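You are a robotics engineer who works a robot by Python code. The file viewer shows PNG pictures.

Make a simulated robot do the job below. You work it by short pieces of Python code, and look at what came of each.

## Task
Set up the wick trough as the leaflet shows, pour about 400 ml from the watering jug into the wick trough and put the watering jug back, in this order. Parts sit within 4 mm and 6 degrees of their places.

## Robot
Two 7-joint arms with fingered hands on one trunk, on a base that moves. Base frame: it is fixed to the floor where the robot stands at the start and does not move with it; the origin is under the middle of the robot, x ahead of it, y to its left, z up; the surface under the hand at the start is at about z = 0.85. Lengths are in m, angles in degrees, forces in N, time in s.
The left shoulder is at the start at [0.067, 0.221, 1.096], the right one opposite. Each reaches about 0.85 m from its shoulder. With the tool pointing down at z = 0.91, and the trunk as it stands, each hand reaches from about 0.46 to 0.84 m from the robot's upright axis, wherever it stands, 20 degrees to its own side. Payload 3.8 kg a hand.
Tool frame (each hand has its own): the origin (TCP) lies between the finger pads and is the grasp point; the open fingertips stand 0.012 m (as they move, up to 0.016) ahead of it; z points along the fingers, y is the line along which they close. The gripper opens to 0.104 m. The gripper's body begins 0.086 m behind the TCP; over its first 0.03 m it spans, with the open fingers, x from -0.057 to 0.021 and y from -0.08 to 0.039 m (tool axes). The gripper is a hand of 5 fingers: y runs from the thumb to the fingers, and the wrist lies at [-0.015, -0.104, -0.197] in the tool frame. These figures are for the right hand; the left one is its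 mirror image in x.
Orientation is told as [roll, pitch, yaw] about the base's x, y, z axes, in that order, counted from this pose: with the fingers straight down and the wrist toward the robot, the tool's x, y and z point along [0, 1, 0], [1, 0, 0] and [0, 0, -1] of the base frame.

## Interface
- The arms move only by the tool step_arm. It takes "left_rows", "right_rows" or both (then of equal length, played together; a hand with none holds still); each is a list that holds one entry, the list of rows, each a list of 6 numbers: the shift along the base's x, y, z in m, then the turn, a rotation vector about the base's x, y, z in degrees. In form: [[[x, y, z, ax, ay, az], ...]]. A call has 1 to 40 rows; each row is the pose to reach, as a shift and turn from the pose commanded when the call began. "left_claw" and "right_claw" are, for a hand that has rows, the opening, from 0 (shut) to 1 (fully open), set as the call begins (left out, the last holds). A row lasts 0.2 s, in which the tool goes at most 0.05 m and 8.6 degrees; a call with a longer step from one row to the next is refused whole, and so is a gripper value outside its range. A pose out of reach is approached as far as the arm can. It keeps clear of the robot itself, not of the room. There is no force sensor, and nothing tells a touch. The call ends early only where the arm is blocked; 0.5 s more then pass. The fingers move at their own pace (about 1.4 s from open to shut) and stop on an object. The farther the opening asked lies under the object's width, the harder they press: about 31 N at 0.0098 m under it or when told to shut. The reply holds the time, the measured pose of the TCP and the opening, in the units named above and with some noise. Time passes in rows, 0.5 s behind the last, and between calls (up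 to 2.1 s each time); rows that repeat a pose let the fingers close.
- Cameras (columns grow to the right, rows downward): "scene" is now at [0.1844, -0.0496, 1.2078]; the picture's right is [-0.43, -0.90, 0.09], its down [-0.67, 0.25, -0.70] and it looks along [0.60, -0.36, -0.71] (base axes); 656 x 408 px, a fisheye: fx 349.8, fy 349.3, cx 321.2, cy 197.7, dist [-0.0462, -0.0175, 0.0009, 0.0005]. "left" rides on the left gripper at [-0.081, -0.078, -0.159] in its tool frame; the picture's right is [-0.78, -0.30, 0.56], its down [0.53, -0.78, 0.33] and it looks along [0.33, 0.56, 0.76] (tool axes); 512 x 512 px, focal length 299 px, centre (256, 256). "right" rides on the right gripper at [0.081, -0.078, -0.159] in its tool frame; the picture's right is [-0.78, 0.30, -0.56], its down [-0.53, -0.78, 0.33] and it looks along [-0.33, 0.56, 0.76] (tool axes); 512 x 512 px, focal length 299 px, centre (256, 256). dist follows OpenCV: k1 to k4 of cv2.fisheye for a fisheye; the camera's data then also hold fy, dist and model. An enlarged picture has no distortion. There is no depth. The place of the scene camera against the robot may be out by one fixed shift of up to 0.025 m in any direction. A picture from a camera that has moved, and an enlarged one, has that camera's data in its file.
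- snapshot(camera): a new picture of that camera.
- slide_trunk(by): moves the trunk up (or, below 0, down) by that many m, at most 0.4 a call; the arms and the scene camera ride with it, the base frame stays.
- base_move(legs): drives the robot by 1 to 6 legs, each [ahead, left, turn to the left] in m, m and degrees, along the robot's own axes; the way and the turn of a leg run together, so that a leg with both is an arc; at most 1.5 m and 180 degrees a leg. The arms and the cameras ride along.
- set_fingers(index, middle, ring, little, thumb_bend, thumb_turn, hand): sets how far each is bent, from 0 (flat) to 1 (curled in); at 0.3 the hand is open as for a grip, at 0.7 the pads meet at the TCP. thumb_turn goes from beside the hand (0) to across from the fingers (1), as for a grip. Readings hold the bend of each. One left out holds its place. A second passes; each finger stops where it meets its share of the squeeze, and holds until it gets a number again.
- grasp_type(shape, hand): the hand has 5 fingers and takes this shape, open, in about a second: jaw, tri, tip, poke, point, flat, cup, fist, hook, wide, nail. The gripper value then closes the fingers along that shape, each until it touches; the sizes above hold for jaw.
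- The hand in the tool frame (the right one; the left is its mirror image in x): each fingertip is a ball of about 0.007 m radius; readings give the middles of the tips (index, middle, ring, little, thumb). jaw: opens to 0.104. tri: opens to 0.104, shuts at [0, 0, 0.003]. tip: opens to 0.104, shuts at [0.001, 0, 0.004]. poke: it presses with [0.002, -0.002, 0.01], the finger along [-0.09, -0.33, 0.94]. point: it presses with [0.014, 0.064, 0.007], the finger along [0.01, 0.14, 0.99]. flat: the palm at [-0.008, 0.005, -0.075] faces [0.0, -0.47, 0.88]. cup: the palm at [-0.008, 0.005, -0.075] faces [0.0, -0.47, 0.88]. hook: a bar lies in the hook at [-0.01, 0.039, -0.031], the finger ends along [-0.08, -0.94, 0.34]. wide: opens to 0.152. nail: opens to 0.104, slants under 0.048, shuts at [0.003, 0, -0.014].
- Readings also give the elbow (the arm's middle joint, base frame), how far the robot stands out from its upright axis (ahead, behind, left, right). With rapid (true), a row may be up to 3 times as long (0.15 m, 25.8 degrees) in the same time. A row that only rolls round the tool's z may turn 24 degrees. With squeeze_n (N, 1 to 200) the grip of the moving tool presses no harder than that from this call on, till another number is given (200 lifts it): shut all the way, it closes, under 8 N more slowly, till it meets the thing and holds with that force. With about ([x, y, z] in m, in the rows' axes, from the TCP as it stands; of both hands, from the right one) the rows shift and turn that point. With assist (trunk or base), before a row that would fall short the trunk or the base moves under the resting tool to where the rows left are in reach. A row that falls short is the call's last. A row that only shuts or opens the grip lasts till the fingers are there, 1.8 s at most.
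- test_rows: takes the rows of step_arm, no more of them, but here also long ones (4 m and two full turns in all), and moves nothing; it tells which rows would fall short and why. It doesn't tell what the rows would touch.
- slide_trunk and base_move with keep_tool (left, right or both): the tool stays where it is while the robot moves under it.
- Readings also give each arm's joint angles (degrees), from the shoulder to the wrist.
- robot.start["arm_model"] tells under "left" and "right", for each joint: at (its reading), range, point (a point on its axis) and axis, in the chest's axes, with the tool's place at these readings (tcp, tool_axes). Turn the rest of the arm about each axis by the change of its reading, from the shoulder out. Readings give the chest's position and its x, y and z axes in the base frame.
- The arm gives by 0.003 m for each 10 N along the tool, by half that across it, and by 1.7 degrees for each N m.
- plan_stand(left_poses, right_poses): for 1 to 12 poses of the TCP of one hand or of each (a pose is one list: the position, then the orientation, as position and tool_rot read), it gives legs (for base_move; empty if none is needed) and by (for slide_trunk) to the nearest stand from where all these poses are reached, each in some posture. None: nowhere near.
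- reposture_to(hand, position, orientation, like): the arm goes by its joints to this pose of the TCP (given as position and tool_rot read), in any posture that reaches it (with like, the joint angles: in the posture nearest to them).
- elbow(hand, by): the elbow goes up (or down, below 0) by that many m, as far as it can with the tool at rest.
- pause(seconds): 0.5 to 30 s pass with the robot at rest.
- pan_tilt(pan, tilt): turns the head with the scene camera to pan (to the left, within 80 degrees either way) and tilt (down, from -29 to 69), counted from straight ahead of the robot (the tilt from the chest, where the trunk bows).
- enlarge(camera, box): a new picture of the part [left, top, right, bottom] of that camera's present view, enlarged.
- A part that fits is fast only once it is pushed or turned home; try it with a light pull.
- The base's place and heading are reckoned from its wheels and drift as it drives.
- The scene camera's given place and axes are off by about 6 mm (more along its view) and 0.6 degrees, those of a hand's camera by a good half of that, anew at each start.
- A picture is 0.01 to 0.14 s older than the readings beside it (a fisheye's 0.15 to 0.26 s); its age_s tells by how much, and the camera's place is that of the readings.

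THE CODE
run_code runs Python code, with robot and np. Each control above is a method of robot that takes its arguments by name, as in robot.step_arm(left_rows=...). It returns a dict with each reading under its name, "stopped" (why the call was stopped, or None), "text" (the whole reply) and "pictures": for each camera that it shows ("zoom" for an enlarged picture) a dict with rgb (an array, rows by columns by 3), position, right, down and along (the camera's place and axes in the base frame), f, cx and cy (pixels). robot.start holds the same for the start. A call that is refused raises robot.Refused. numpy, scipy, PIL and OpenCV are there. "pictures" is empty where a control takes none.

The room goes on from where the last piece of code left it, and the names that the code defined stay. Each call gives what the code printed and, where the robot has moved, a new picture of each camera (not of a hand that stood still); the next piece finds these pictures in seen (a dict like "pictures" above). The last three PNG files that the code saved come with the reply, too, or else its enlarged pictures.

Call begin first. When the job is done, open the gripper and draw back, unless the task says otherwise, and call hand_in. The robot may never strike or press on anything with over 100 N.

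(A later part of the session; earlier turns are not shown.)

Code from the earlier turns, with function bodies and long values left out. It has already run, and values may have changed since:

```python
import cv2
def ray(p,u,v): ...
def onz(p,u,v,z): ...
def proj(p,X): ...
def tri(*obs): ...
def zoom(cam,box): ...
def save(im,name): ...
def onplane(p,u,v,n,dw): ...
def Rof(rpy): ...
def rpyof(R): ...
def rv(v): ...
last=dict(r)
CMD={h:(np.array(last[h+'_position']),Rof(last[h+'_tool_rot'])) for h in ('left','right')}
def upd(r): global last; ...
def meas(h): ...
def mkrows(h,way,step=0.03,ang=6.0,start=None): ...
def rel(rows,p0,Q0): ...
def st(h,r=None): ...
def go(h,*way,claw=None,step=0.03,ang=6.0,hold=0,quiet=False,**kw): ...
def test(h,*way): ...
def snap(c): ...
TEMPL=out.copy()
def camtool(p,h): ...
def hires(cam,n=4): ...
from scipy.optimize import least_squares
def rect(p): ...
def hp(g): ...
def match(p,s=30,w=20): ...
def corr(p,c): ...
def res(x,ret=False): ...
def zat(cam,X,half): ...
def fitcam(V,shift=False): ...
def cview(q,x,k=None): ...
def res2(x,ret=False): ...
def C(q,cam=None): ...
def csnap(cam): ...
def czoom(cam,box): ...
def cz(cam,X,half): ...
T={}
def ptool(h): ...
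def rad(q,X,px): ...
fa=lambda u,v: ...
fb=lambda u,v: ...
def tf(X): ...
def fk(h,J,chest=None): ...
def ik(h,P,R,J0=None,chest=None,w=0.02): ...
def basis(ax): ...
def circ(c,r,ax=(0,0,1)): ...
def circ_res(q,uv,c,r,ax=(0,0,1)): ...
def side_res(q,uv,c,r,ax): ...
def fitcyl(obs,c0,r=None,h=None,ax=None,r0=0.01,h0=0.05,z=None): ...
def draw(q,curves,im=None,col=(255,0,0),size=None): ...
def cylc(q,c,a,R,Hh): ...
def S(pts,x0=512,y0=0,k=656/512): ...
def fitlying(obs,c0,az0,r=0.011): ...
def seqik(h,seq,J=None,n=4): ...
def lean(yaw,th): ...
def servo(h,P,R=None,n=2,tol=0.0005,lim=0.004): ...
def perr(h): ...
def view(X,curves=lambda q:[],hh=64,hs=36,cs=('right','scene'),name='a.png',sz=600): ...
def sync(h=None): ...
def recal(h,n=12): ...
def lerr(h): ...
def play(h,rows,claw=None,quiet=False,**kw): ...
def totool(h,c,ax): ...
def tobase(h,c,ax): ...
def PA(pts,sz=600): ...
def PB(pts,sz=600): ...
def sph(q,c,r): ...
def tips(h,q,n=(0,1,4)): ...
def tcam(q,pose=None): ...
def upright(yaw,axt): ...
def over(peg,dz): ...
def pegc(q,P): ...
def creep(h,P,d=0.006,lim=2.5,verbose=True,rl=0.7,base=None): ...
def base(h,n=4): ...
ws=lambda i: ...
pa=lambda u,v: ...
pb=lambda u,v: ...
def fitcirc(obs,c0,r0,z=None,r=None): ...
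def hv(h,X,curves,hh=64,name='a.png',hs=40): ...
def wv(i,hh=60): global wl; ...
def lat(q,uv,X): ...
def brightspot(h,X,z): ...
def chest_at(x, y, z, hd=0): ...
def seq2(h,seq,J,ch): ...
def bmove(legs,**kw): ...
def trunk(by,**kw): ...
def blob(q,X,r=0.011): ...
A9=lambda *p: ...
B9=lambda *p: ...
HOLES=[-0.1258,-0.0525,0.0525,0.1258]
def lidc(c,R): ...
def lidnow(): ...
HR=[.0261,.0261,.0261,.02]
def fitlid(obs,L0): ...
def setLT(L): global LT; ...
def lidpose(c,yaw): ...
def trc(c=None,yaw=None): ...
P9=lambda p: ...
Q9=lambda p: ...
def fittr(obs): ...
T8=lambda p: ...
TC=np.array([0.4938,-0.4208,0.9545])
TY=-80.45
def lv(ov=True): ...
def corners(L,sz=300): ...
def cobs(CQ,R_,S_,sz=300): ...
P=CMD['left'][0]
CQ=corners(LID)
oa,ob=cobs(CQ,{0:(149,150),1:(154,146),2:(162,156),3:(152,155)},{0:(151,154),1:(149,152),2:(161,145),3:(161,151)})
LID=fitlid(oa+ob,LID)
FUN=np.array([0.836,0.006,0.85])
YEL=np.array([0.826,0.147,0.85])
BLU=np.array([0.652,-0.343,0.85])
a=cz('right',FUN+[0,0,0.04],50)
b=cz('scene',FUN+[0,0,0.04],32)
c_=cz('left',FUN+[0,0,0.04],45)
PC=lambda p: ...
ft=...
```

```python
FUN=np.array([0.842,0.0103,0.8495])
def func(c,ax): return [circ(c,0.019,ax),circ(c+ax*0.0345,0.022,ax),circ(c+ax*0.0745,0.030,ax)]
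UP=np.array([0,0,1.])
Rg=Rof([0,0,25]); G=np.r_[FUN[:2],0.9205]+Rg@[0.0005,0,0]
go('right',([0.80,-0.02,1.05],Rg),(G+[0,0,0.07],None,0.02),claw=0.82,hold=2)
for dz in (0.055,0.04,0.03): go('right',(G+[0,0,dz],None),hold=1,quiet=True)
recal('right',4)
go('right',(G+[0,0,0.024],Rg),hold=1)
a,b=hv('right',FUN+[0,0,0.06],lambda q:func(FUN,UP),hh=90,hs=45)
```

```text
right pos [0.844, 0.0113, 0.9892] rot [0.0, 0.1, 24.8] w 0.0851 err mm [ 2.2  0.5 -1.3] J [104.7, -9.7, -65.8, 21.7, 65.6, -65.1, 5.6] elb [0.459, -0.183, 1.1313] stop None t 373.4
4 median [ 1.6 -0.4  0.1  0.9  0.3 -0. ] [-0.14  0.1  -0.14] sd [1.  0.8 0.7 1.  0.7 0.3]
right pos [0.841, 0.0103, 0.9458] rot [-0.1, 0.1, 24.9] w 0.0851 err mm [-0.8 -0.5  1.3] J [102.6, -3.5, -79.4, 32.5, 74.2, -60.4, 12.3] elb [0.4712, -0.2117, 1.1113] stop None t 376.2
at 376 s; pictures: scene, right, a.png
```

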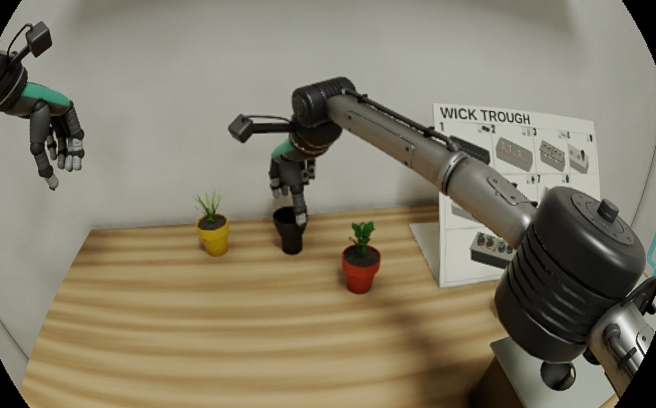

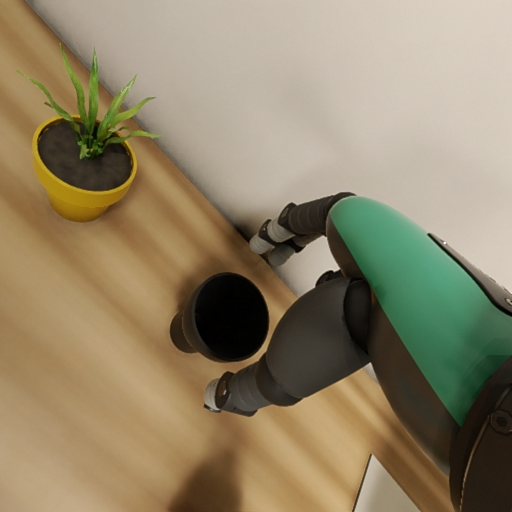

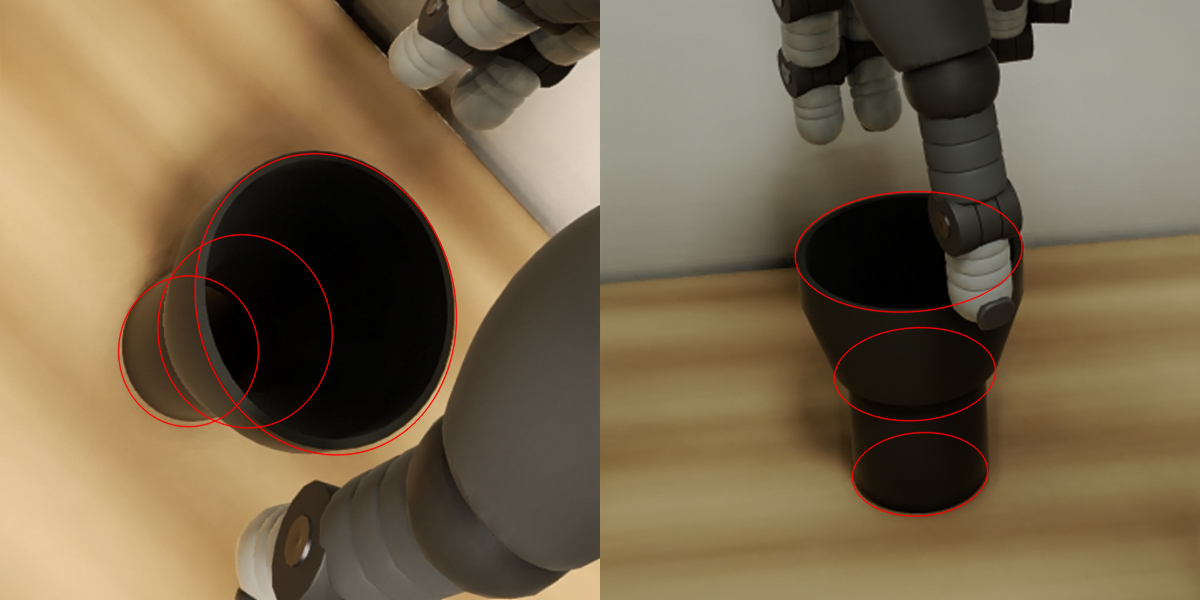

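```python
ok=creep('right',G+Rg@[0,0.0005,0]-[0,0,0.0007],0.006,lim=3.2)
a,b=hv('right',FUN+[0,0,0.06],lambda q:func(FUN,UP),hh=90,hs=45)
```

```text
[0.8419 0.0108 0.9396] de [0.9 0.4 0.9] dr [-0.19  0.07 -0.  ] w 0.0851
   [0.842  0.0108 0.9346] de [1.5 0.1 0.4] dr [-0.15  0.03 -0.14] w 0.0851
   [0.8421 0.0109 0.9297] de [1.5 0.2 0. ] dr [-0.13  0.11 -0.05] w 0.0851
   [0.8422 0.0109 0.9247] de [ 1.9 -0.2 -0.6] dr [-0.07  0.07 -0.12] w 0.0851
   [0.8422 0.011  0.9198] de [ 2.  -0.8  0.1] dr [-0.12  0.14 -0.15] w 0.0851
at 379 s; pictures: scene, right, a.png
```

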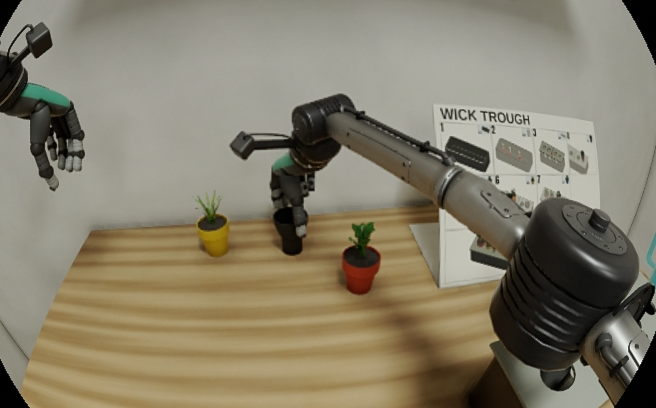

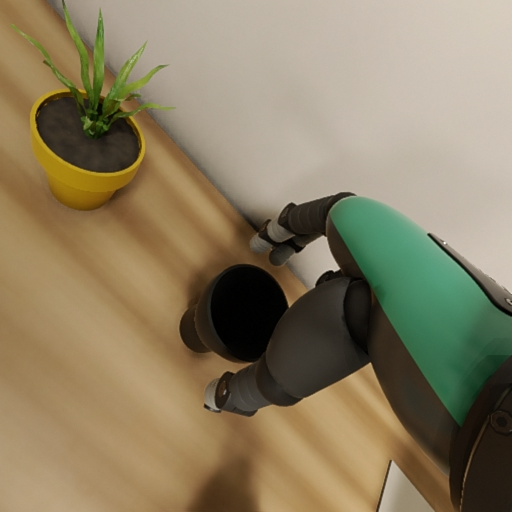

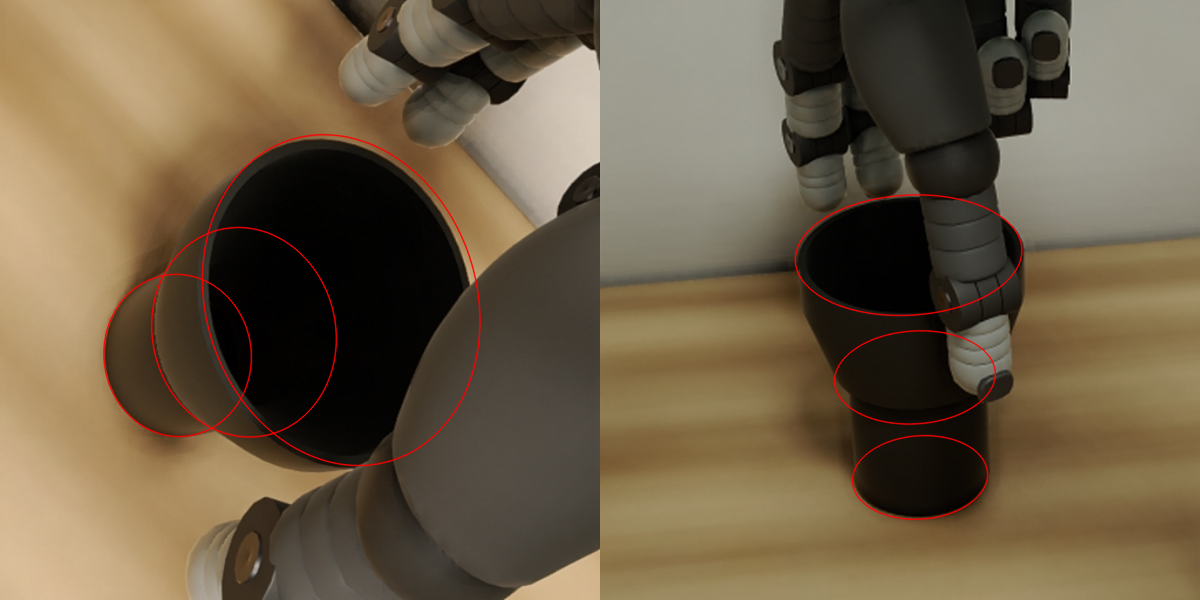

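```python
P=CMD['right'][0]; go('right',(P+Rg@[0,-0.0008,0],None),hold=1,quiet=True)
go('right',(None,None),claw=0.0,hold=8,squeeze_n=10); print(last['right_fingertips'])
assert 0.045<last['right_width']<0.065
FT=totool('right',FUN,UP); print(FT)
P=CMD['right'][0]
go('right',(P+[0,0,0.008],None,0.004),(P+[-0.005,0,0.04],None,0.01),hold=2)
a,b=hv('right',tobase('right',*FT)[0]+[0,0,0.05],lambda q:func(*tobase('right',*FT)),hh=90,hs=45)
```

```text
right pos [0.8415, 0.0109, 0.9193] rot [-0.1, 0.1, 24.8] w 0.0512 err mm [-0.   0.3 -0.5] J [100.9, -3.0, -82.6, 33.3, 75.5, -57.6, 13.3] elb [0.4722, -0.2159, 1.0993] stop None t 382.6
[[0.0088, 0.0312, 0.0038], [-0.0093, 0.0312, 0.0045], [-0.0255, -0.0047, -0.0652], [-0.0372, -0.0068, -0.0696], [0.0001, -0.0379, 0.0032]]
(array([-0.0005,  0.0003,  0.0703]), array([-0., -0., -1.]))
right pos [0.8367, 0.01, 0.9601] rot [-0.1, 0.1, 24.8] w 0.0512 err mm [ 0.2 -0.6  0.3] J [104.2, -2.2, -80.6, 35.0, 75.7, -61.6, 13.8] elb [0.4727, -0.219, 1.1167] stop None t 384.3
at 384 s; pictures: scene, right, a.png
```

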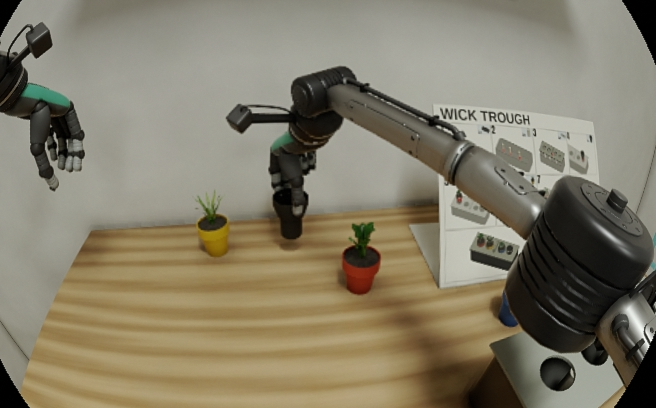

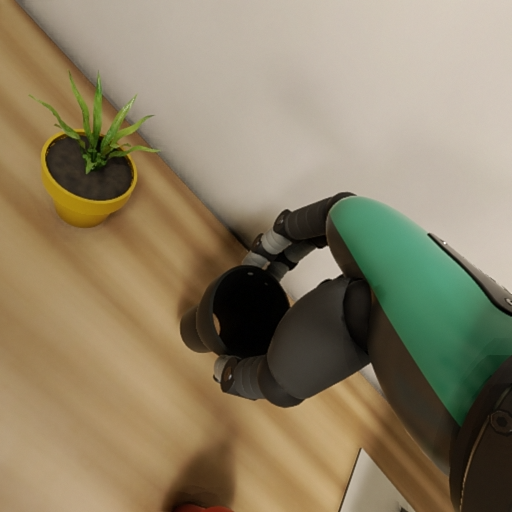

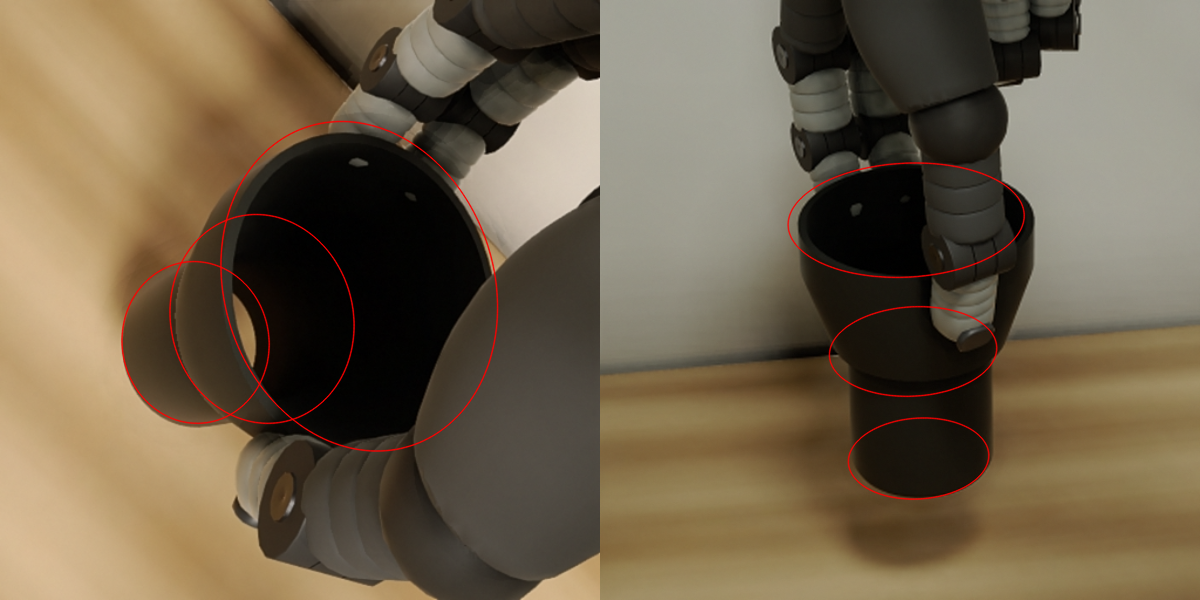

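```python
HOLE=[LID[0]+LID[1][:,0]*x_+[0.003,0.003,0] for x_ in HOLES]
for h_ in HOLE: h_[2]=0.9545
Ri=Rof([0,0,15])
def ovh(i,OT,dz,R): return HOLE[i]+[0,0,dz]-R@OT[0]
way=[([0.80,-0.01,1.07],None,0.02),([0.62,-0.2,1.11],Ri),(ovh(3,FT,0.07,Ri)+[0,0.03,0],Ri),(ovh(3,FT,0.04,Ri),Ri,0.012)]
r=test('right',*way,(ovh(3,FT,-0.035,Ri),Ri)); assert 'every row' in r['text']
go('right',*way,hold=2)
upd(robot.pan_tilt(pan=-55,tilt=30))
for dz in (0.036,0.033,0.03): go('right',(ovh(3,FT,dz,Ri),None),hold=1,quiet=True)
def hview(i,curves,hh=90,hs=45,dz=0.04):
    X=HOLE[i]+[0,0,dz]; a=tcam(cz('right',X,hh)); b=cz('scene',X,hs)
    ims=[cv2.resize(q['rgb'],(700,700),interpolation=cv2.INTER_CUBIC) for q in (a,b)]
    for q,im in zip((a,b),ims):
        draw(q,curves(q),im); draw(q,[circ(HOLE[i],HR[i])],im,(0,255,255))
    save(np.hstack(ims),'a.png'); return a,b
a,b=hview(3,lambda q:[]); print(base('right'))
```

```text
every row is in reach
right fingertips at the last pose, as now bent (base frame): [[0.546, -0.525, 0.986], [0.551, -0.542, 0.986], [0.521, -0.567, 1.056], [0.522, -0.579, 1.06], [0.483, -0.551, 0.987]]
right pos [0.5173, -0.5421, 1.0664] rot [0.2, -0.1, 14.9] w 0.0512 err mm [-1.3 -0.6  1.6] J [106.9, 104.6, -66.8, 102.6, 104.9, -82.3, -13.9] elb [0.1342, -0.5475, 1.1047] stop None t 390.8
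[-0.0002 -0.0003  0.0009 -0.0005 -0.0001  0.0004  0.0773 -0.0429 -0.0375]
at 394 s; pictures: scene, right, a.png
```

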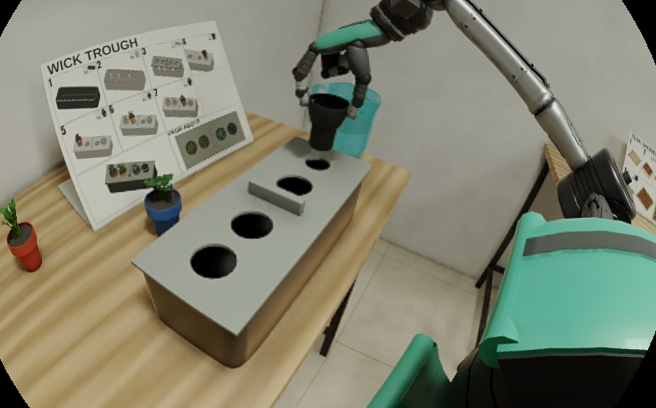

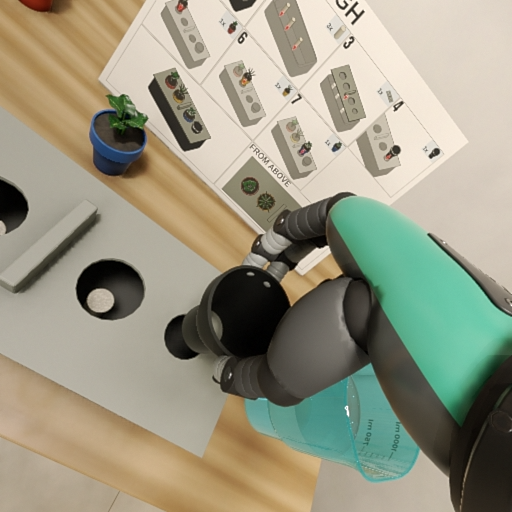

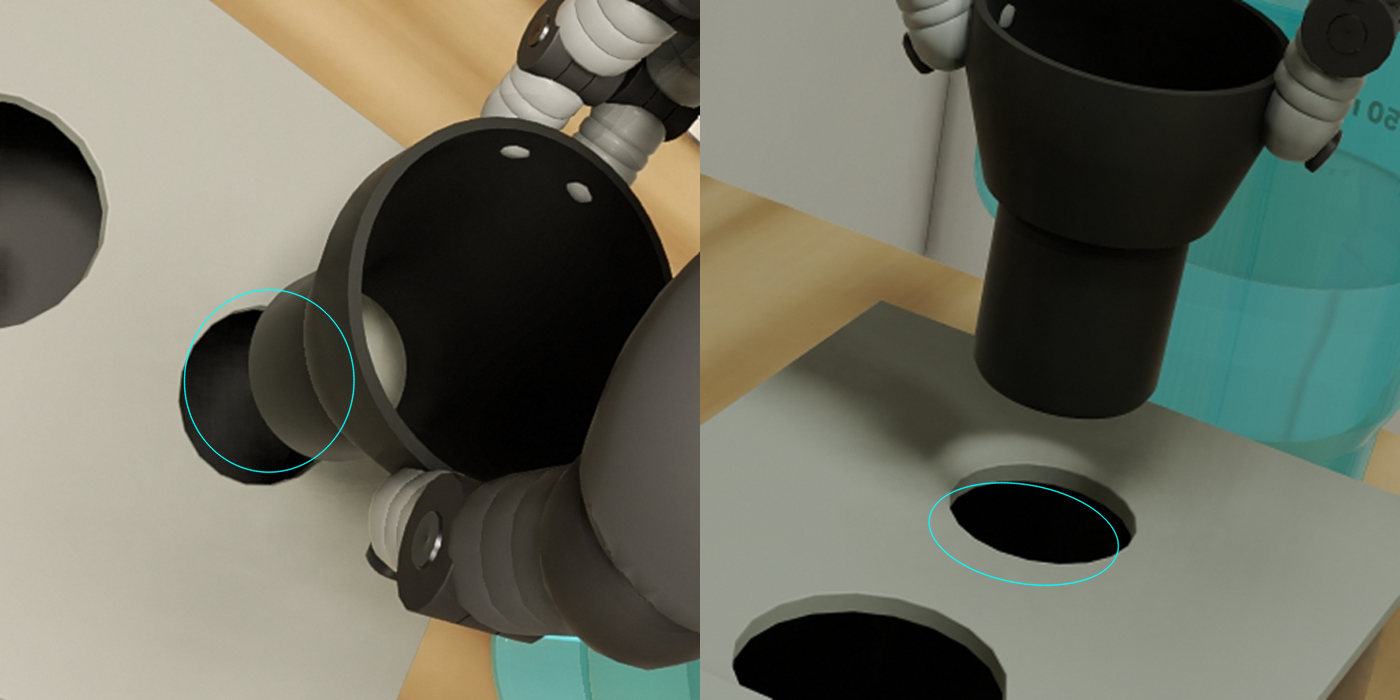

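```python
P7=lambda p:PA(p,700); Q7=lambda p:PB(p,700)
def fitobj(obs,c0,ax0,zs=0.001):
    # obs: (q, height, radius, pts)
    def un(x): a_=ax0+[x[3],x[4],0]; return c0+x[:3],a_/np.linalg.norm(a_)
    def f(x):
        c,a_=un(x); return np.r_[[circ_res(q,uv,c+a_*hh,rr,a_)/0.0003 for q,hh,rr,pts in obs for uv in pts],x[2]/zs,x[3:]*3]
    s=least_squares(f,np.zeros(5)); c,a_=un(s.x); print('obj',c,np.degrees(a_[:2]).round(2),'dz',round(s.x[2],4),'res',(s.fun[:-3]*.3).round(1)); return c,a_
Fb=fitobj([(a,0.0745,0.0298,P7([(349,280),(400,153),(490,117),(590,150),(650,215),(365,365),(410,440)])),(a,0,0.0188,P7([(249,365),(265,305),(265,422),(310,456)]))],*tobase('right',*FT))
print(totool('right',*Fb))
hc=fitcirc([(a,P7([(179,398),(200,457),(260,485),(297,478),(195,340),(240,307)]))],HOLE[3],0.02,z=0.9545,r=0.02)[0]
Fs=fitobj([(b,0.0745,0.0298,Q7([(1020,60),(1180,98),(1260,87),(1290,55),(970,10)])),(b,0,0.0188,Q7([(974,355),(1090,418),(1157,388),(1010,397)]))],*Fb)
hs_=fitcirc([(b,Q7([(949,503),(1136,525),(1030,463),(1060,563)]))],HOLE[3],0.02,z=0.9545)[0]
print('scene lateral',lat(b,proj(b,Fs[0])[0],Fb[0]),lat(b,proj(b,hs_)[0],hc))
```

```text
obj [ 0.5194 -0.5438  0.984 ] [-1.55  0.81] dz -0.0005 res [ 0.2  0.2 -0.3 -0.3  0.3 -0.1 -0.2 -0.3  0.4  0.   0.1]
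(array([-0.0025,  0.0002,  0.0708]), array([ 0.0206, -0.0226, -0.9995]))
[ 0.5161 -0.5428  0.9545] r 0.02 res [-0.1  0.1 -0.2 -0.1  0.1 -0.2]
obj [ 0.5234 -0.5547  0.987 ] [-1.79  1.93] dz 0.003 res [ 0.2 -0.3  0.   1.   0.7  0.5 -0.   0.2 -0.2]
[ 0.5215 -0.5519  0.9545] r 0.0201 res [-0. -0.  0.  0.]
scene lateral (array([-0.8533, -0.5215,  0.    ]), np.float64(2.205616074199104)) (array([-0.8535, -0.5212,  0.    ]), np.float64(0.11441719103908678))
at 394 s; pictures: none, as the robot has not moved
```

```python
HOLE[3]=hc
FT=totool('right',np.r_[hc[:2]+[0.001,0.0004],0.986],Fb[1]); print(FT)
Ri=upright(15,FT[1])
go('right',(ovh(3,FT,0.028,Ri),Ri),hold=1,quiet=True)
creep('right',ovh(3,FT,0.006,Ri),0.006,lim=3)
a,b=hview(3,lambda q:[circ(tobase('right',*FT)[0],0.019)],hh=60,hs=30,dz=0.015)
```

```text
(array([-0.0005, -0.0017,  0.0688]), array([ 0.0206, -0.0226, -0.9995]))
   [ 0.5194 -0.5428  1.0457] de [0.2 0.6 0.3] dr [ 0.07 -0.13  0.07] w 0.0511
   [ 0.5194 -0.5428  1.0402] de [-1.   0.6 -0.3] dr [ 0.02 -0.15  0.1 ] w 0.0511
   [ 0.5194 -0.5428  1.0347] de [0.1 0.7 0.3] dr [ 0.14 -0.19 -0.  ] w 0.0511
   [ 0.5194 -0.5428  1.0292] de [-0.4  0.5 -0.2] dr [ 0.06 -0.16  0.03] w 0.0511
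at 398 s; pictures: scene, right, a.png
```

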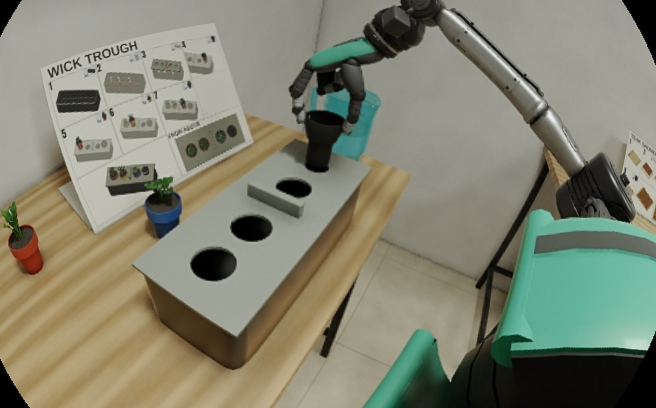

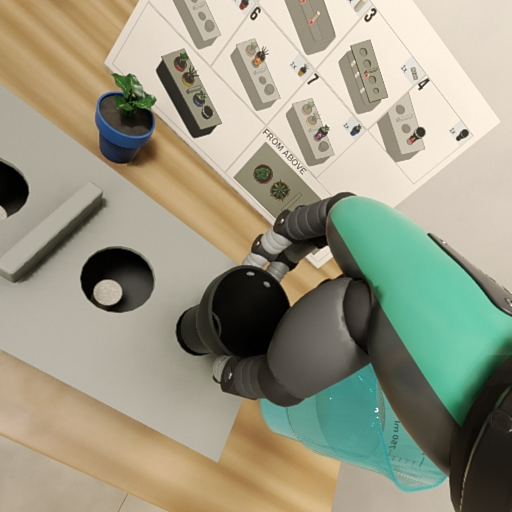

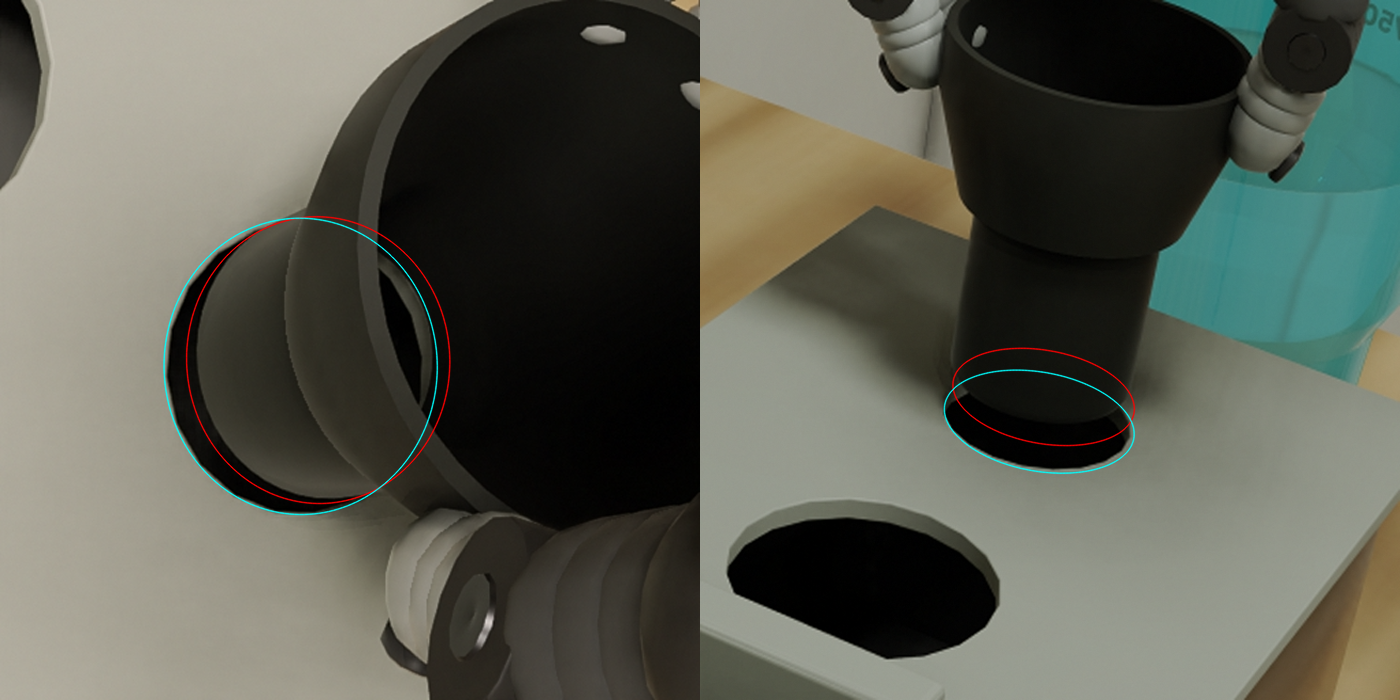

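```python
B0=base('right',4)
ok=creep('right',ovh(3,FT,-0.012,Ri),0.002,base=B0,lim=2.6,rl=0.6)
a,b=hview(3,lambda q:[],hh=75,hs=35,dz=0.015)
```

```text
[ 0.5194 -0.5428  1.0272] de [-0.  -1.5  0.7] dr [ 0.1  -0.03 -0.04] w 0.0511
   [ 0.5194 -0.5428  1.0252] de [ 0.5 -0.2 -0.4] dr [ 0.1  -0.06 -0.  ] w 0.0511
   [ 0.5194 -0.5428  1.0232] de [0.2 0.4 0.3] dr [ 0.12 -0.16 -0.03] w 0.0511
   [ 0.5194 -0.5428  1.0212] de [ 0.8 -0.5  0.1] dr [-0.03 -0.04 -0.12] w 0.0511
   [ 0.5194 -0.5428  1.0192] de [-0.1 -0.8  0.5] dr [-0.    0.07  0.06] w 0.0513
   [ 0.5194 -0.5428  1.0172] de [-0.2 -0.4  0.4] dr [ 0.05  0.07 -0.12] w 0.0508
   [ 0.5194 -0.5428  1.0152] de [ 0.6 -0.4 -0.1] dr [ 0.07 -0.05 -0.02] w 0.0509
   [ 0.5194 -0.5428  1.0132] de [ 0.7 -1.  -0.2] dr [ 0.08  0.05 -0.07] w 0.0512
   [ 0.5194 -0.5428  1.0112] de [ 0.8 -1.8  0.7] dr [ 0.03  0.06 -0.04] w 0.0512
at 403 s; pictures: scene, right, a.png
```

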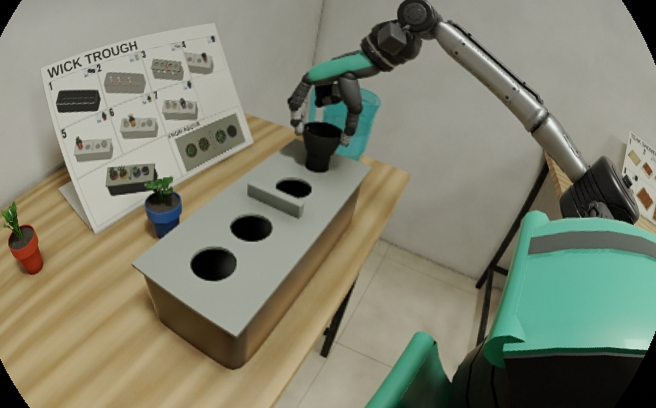

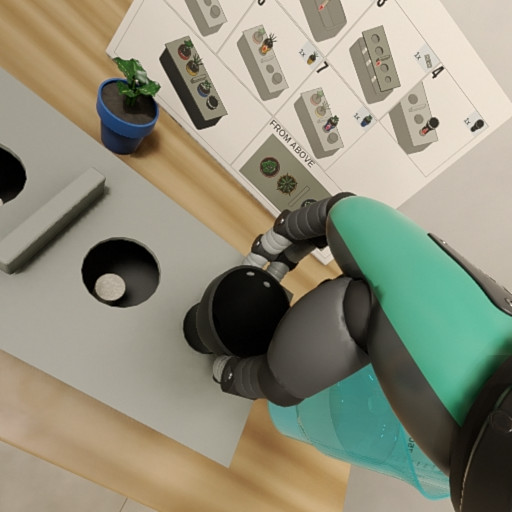

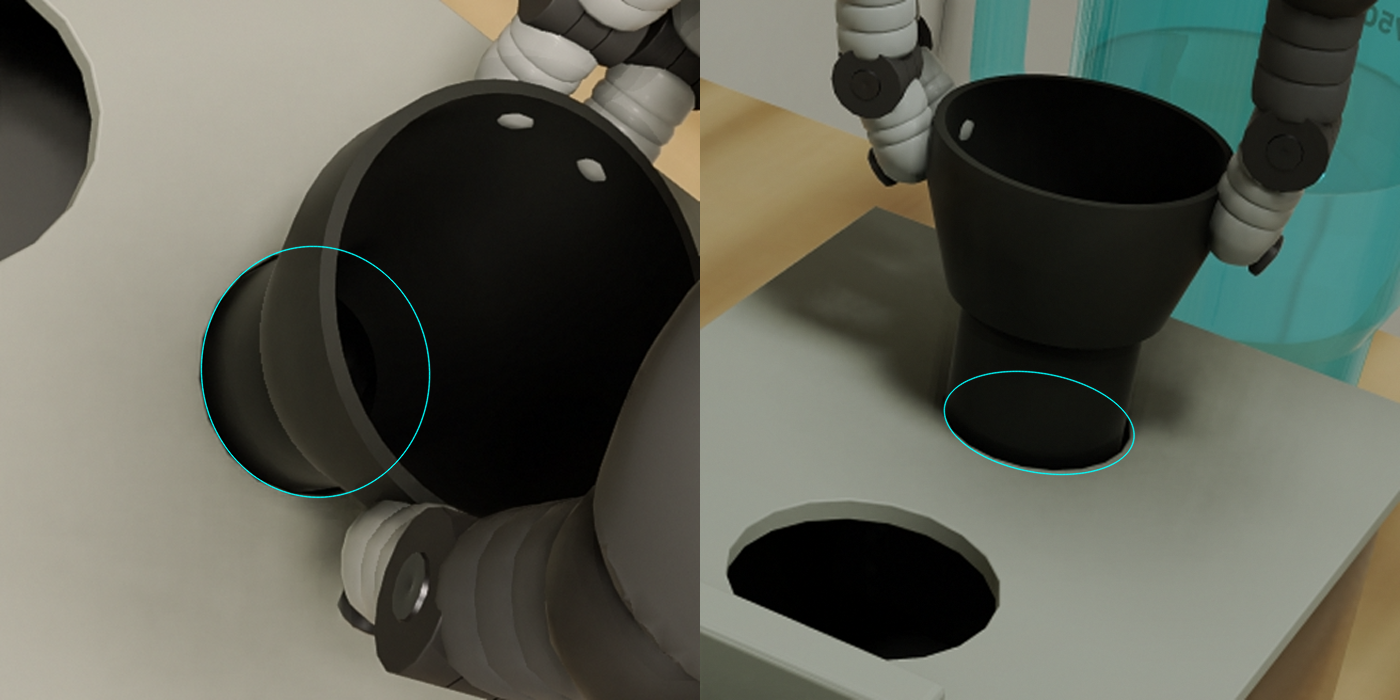

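```python
B0=base('right',4)
ok=creep('right',ovh(3,FT,-0.032,Ri),0.004,base=B0,lim=2.8,rl=0.6)
if ok: ok=creep('right',ovh(3,FT,-0.044,Ri),0.002,base=B0,lim=2.8,rl=0.6)
a,b=hview(3,lambda q:[],hh=75,hs=35,dz=0.015)
```

```text
[ 0.5194 -0.5428  1.0072] de [-0.4  0.5  0.6] dr [-0.02 -0.08 -0.  ] w 0.0512
   [ 0.5194 -0.5428  1.0032] de [-0.2  0.  -0.2] dr [-0.09 -0.08 -0.04] w 0.0512
   [ 0.5194 -0.5428  0.9992] de [0.1 0.8 0.7] dr [-0.01 -0.08  0.02] w 0.0512
   [ 0.5194 -0.5428  0.9952] de [-0.4  1.  -1.1] dr [ 0.   -0.   -0.01] w 0.0512
   [ 0.5194 -0.5428  0.9912] de [-0.5  0.1  1.2] dr [-0.06 -0.08  0.  ] w 0.0512
   [ 0.5194 -0.5428  0.9892] de [-0.3  0.1 -0.8] dr [-0.06 -0.09  0.09] w 0.051
   [ 0.5194 -0.5428  0.9872] de [-0.5  1.5  0.2] dr [-0.06 -0.04  0.04] w 0.051
   [ 0.5194 -0.5428  0.9852] de [ 0.1  0.5 -1.1] dr [-0.09  0.03  0.12] w 0.051
   [ 0.5194 -0.5428  0.9832] de [-0.4  1.2  0.7] dr [-0.14 -0.24  0.02] w 0.0513
   [ 0.5194 -0.5428  0.9812] de [-0.4  1.6  2.5] dr [-0.15 -0.29  0.06] w 0.0513
contact?
at 409 s; pictures: scene, right, a.png
```

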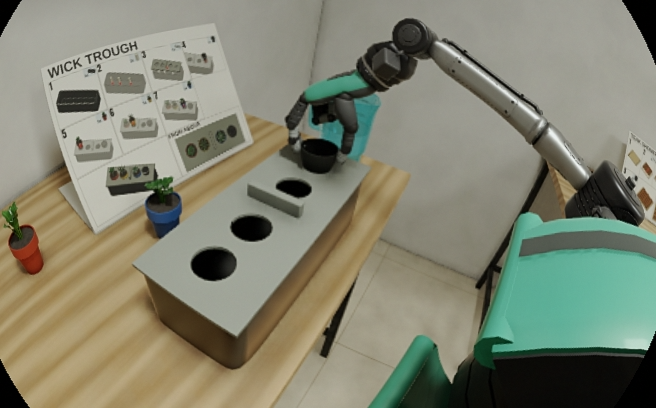

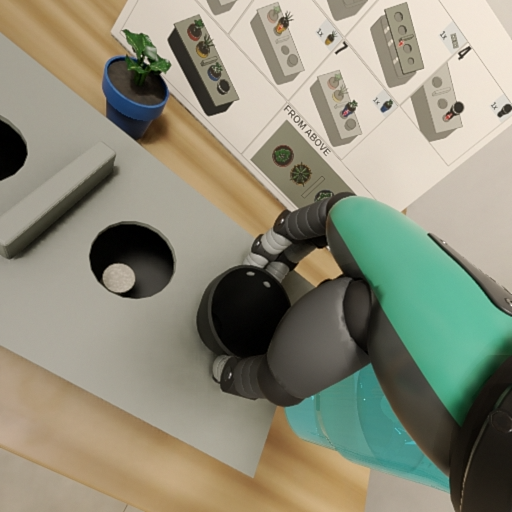

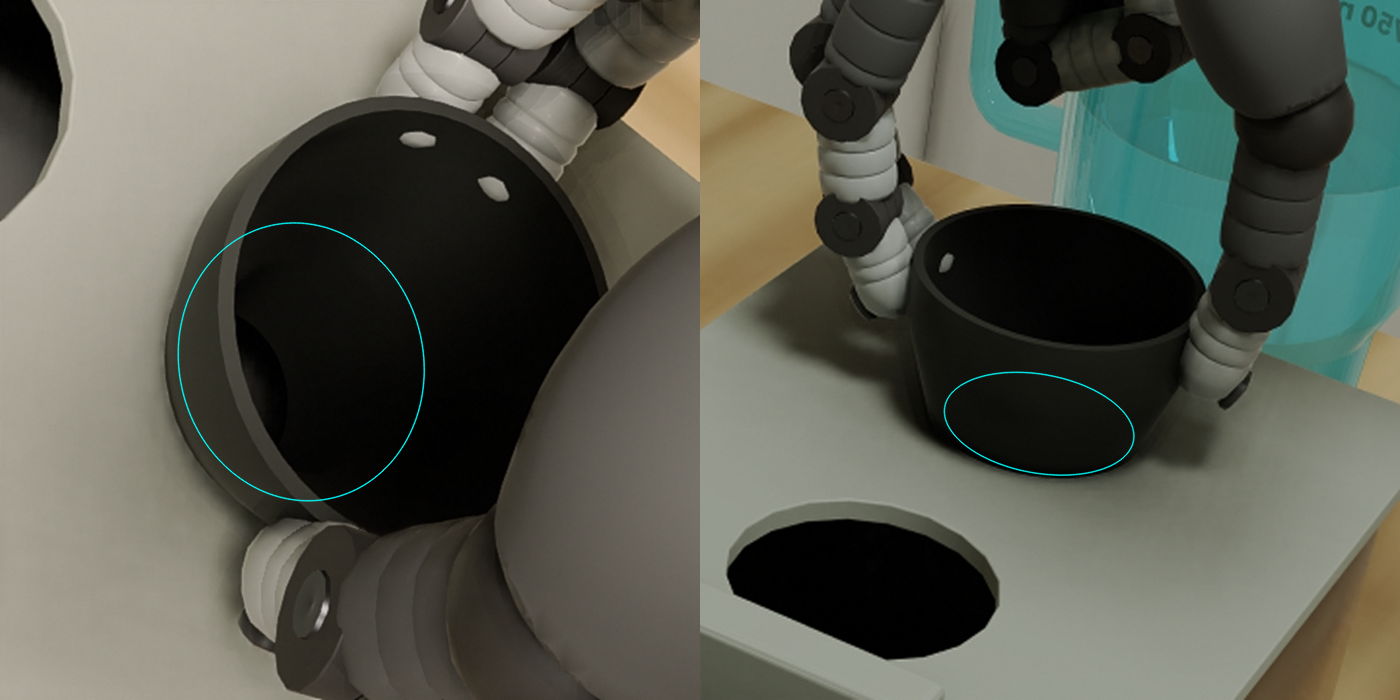

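```python
go('right',(CMD['right'][0]+[0,0,0.002],None),hold=1,quiet=True)
go('right',(None,None),claw=0.78,hold=6)
P=CMD['right'][0]
go('right',(P+[0,0,0.03],None,0.008),(P+[0,0,0.11],None,0.02),hold=2)
fa_,fb2=hview(3,lambda q:[circ(HOLE[3]+[0,0,0.04],0.03)],hh=75,hs=35,dz=0.02)
import shutil; shutil.copy('a.png','f.png')
go('right',([0.60,-0.3,1.12],[0,0,15]),([0.68,-0.17,1.08],[0,0,15]),hold=2)
upd(robot.pan_tilt(pan=-5,tilt=22))
RED=np.array([0.751,-0.103,0.8495])
a=cz('right',RED+[0,0,0.06],64); b=cz('scene',RED+[0,0,0.06],45)
save(np.hstack([cv2.resize(q['rgb'],(700,700)) for q in (a,b)]),'a.png')
```

```text
right pos [0.5177, -0.5425, 0.9827] rot [1.4, 1.0, 14.9] w 0.0831 err mm [-1.7  0.3 -0.5] J [107.6, 109.4, -82.1, 106.8, 103.9, -70.1, -17.5] elb [0.1089, -0.5433, 1.1013] stop None t 412.1
right pos [0.5184, -0.5426, 1.0941] rot [1.4, 0.9, 14.9] w 0.0831 err mm [-1.   0.2  0.9] J [111.6, 99.9, -66.1, 98.1, 103.8, -89.3, -12.4] elb [0.1533, -0.552, 1.1079] stop None t 414.2
right pos [0.6801, -0.1707, 1.0817] rot [0.3, -0.2, 14.8] w 0.0831 err mm [ 0.1 -0.7  1.7] J [111.9, 46.5, -73.9, 100.4, 78.2, -83.3, 39.3] elb [0.3953, -0.4532, 1.1516] stop None t 417.9
at 419 s; pictures: scene, right, f.png, a.png
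```

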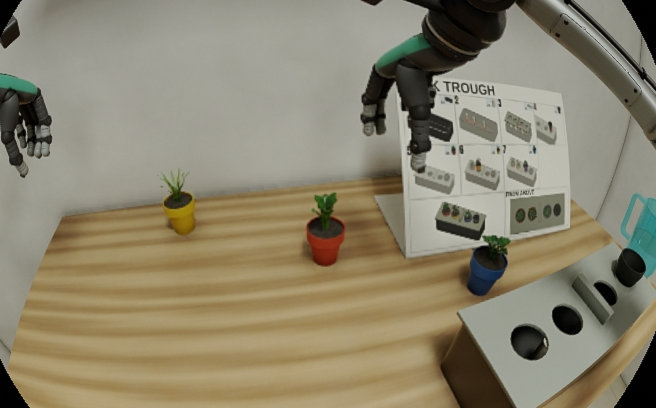

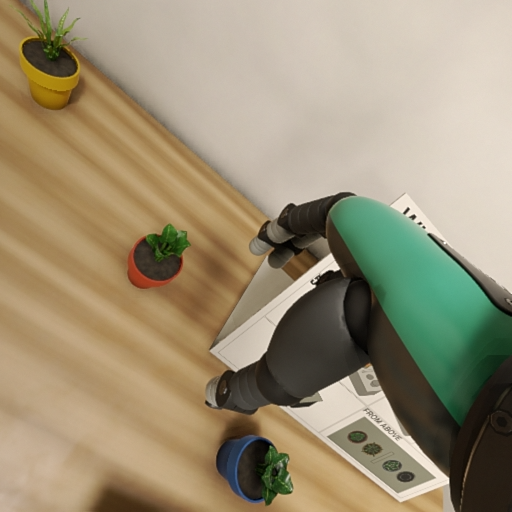

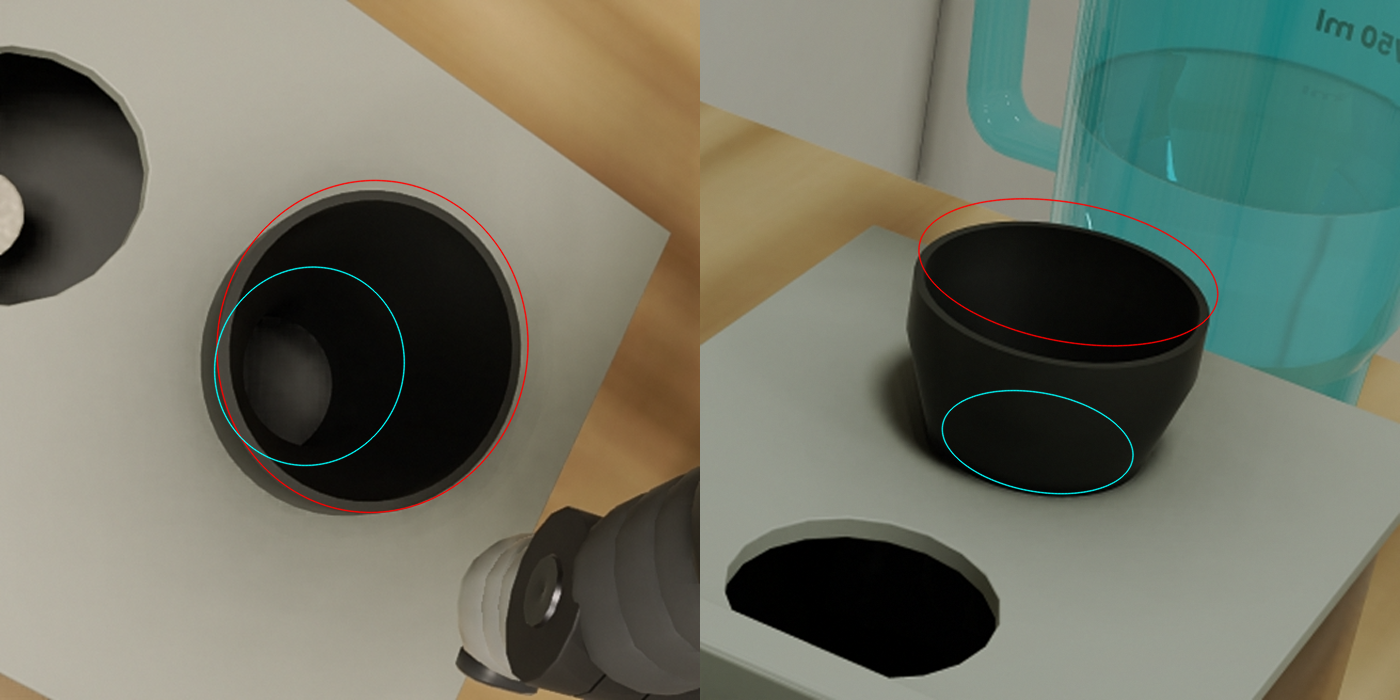

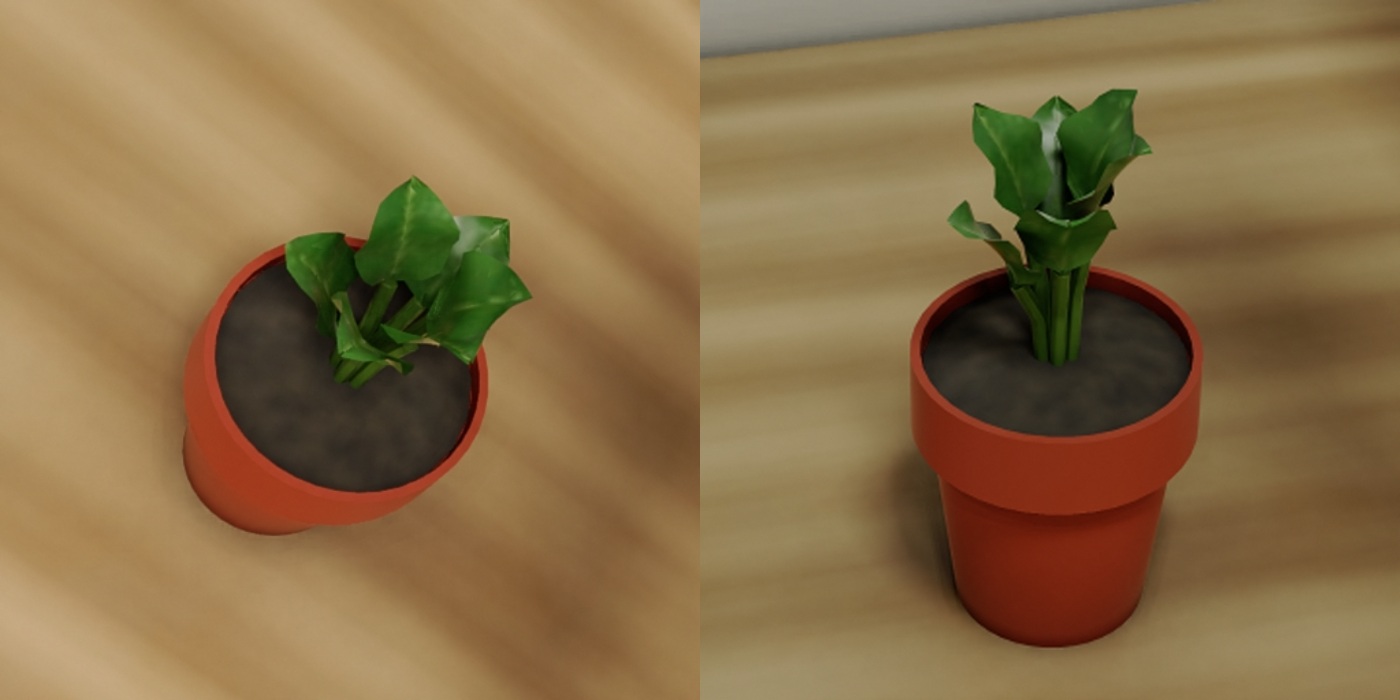

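```python
rt=fitcirc([(a,P7([(204,350),(240,268),(488,385),(360,500),(440,470),(260,457)])),(b,Q7([(910,350),(1203,352),(1055,443),(1140,281),(980,276)]))],[0.751,-0.103,0.912],0.029)
rb=fitcirc([(a,P7([(183,450),(215,510),(275,535)])),(b,Q7([(958,600),(1145,598),(1052,647)]))],[0.751,-0.103,0.85],0.02)
for uv in [(912,425),(1198,430),(942,490),(1165,490)]:
    q=b; n=np.cross(rt[0]-q['position'],[0,0,1.]); n=np.cross(n,[0,0,1.]); n/=np.linalg.norm(n); X=onplane(q,*Q7([uv])[0],n,n@rt[0]); print(uv,round(np.linalg.norm((X-rt[0])[:2]),4),round(X[2],4))
def topview(q,c,z,half=0.05,n=400):
    # lid-aligned: picture right = toward the funnel end, up = away from robot
    ex=rv([0,0,TY])[:,0]; ey=rv([0,0,TY])[:,1]; g=(np.arange(n)+.5)/n*2*half-half
    X=np.r_[c[:2],z]+g[None,:,None]*ex-g[:,None,None]*ey
    uv=proj(q,X.reshape(-1,3)).reshape(n,n,2).astype(np.float32)-.5
    return cv2.remap(q['rgb'],uv[...,0],uv[...,1],cv2.INTER_LINEAR)
TOPS=[]
for c,yaw in ((rt[0],0),(BLU,0)):
    R=Rof([0,-12,yaw]); P=np.r_[c[:2],1.28]-R@T['right'][0]; print(P)
    if c is BLU: R=Rof([0,-12,-10]); P=np.r_[c[:2]-[0.03,0],1.30]-R@T['right'][0]; print(P)
    else: P=np.r_[c[:2]-[0.02,-0.02],1.30]-R@T['right'][0]
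    test('right',(P,R))
```

```text
[ 0.7491 -0.1042  0.9098] r 0.0297 res [ 0.2 -0.2  0.2  0.7 -0.3 -0.4  0.2 -0.1 -0.2 -0.  -0.1]
[ 0.7497 -0.1045  0.8472] r 0.0212 res [-0.2 -0.1  0.5  0.2 -0.3 -0. ]
(912, 425) 0.0297 0.8888
(1198, 430) 0.0296 0.8901
(942, 490) 0.0234 0.8714
(1165, 490) 0.0235 0.8735
[ 0.8589 -0.1854  1.1412]
every row is in reach
right fingertips at the last pose, as now bent (base frame): [[0.887, -0.156, 1.167], [0.886, -0.173, 1.167], [0.82, -0.191, 1.215], [0.818, -0.203, 1.22], [0.792, -0.166, 1.148]]
[ 0.7618 -0.4242  1.1412]
[ 0.716  -0.442   1.1612]
every row is in reach
right fingertips at the last pose, as now bent (base frame): [[0.765, -0.442, 1.167], [0.761, -0.458, 1.167], [0.693, -0.464, 1.215], [0.689, -0.475, 1.22], [0.67, -0.434, 1.148]]
at 419 s; pictures: scene
```

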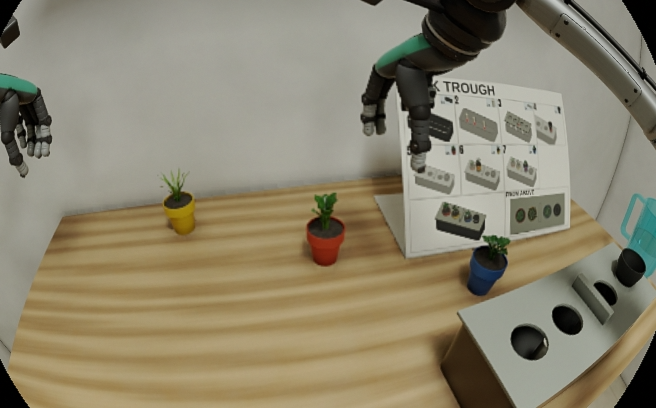

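```python
RED=np.array([0.7492,-0.1043,0.8495])
qb=cz('right',BLU+[0,0,0.09],50); qy=cz('left',YEL+[0,0,0.1],50)
t=[topview(a,RED,0.955),topview(qy,YEL+[0.005,0.003,0],0.955),topview(qb,BLU,0.95)]
lf=[cv2.resize(TEMPL[1106-100:1106+100,x_-100:x_+100],(400,400),interpolation=cv2.INTER_CUBIC) for x_ in (1072,1219,1428)]
save(np.vstack([np.hstack(t),np.hstack(lf)]),'a.png')
```

```text
at 419 s; pictures: a.png
```

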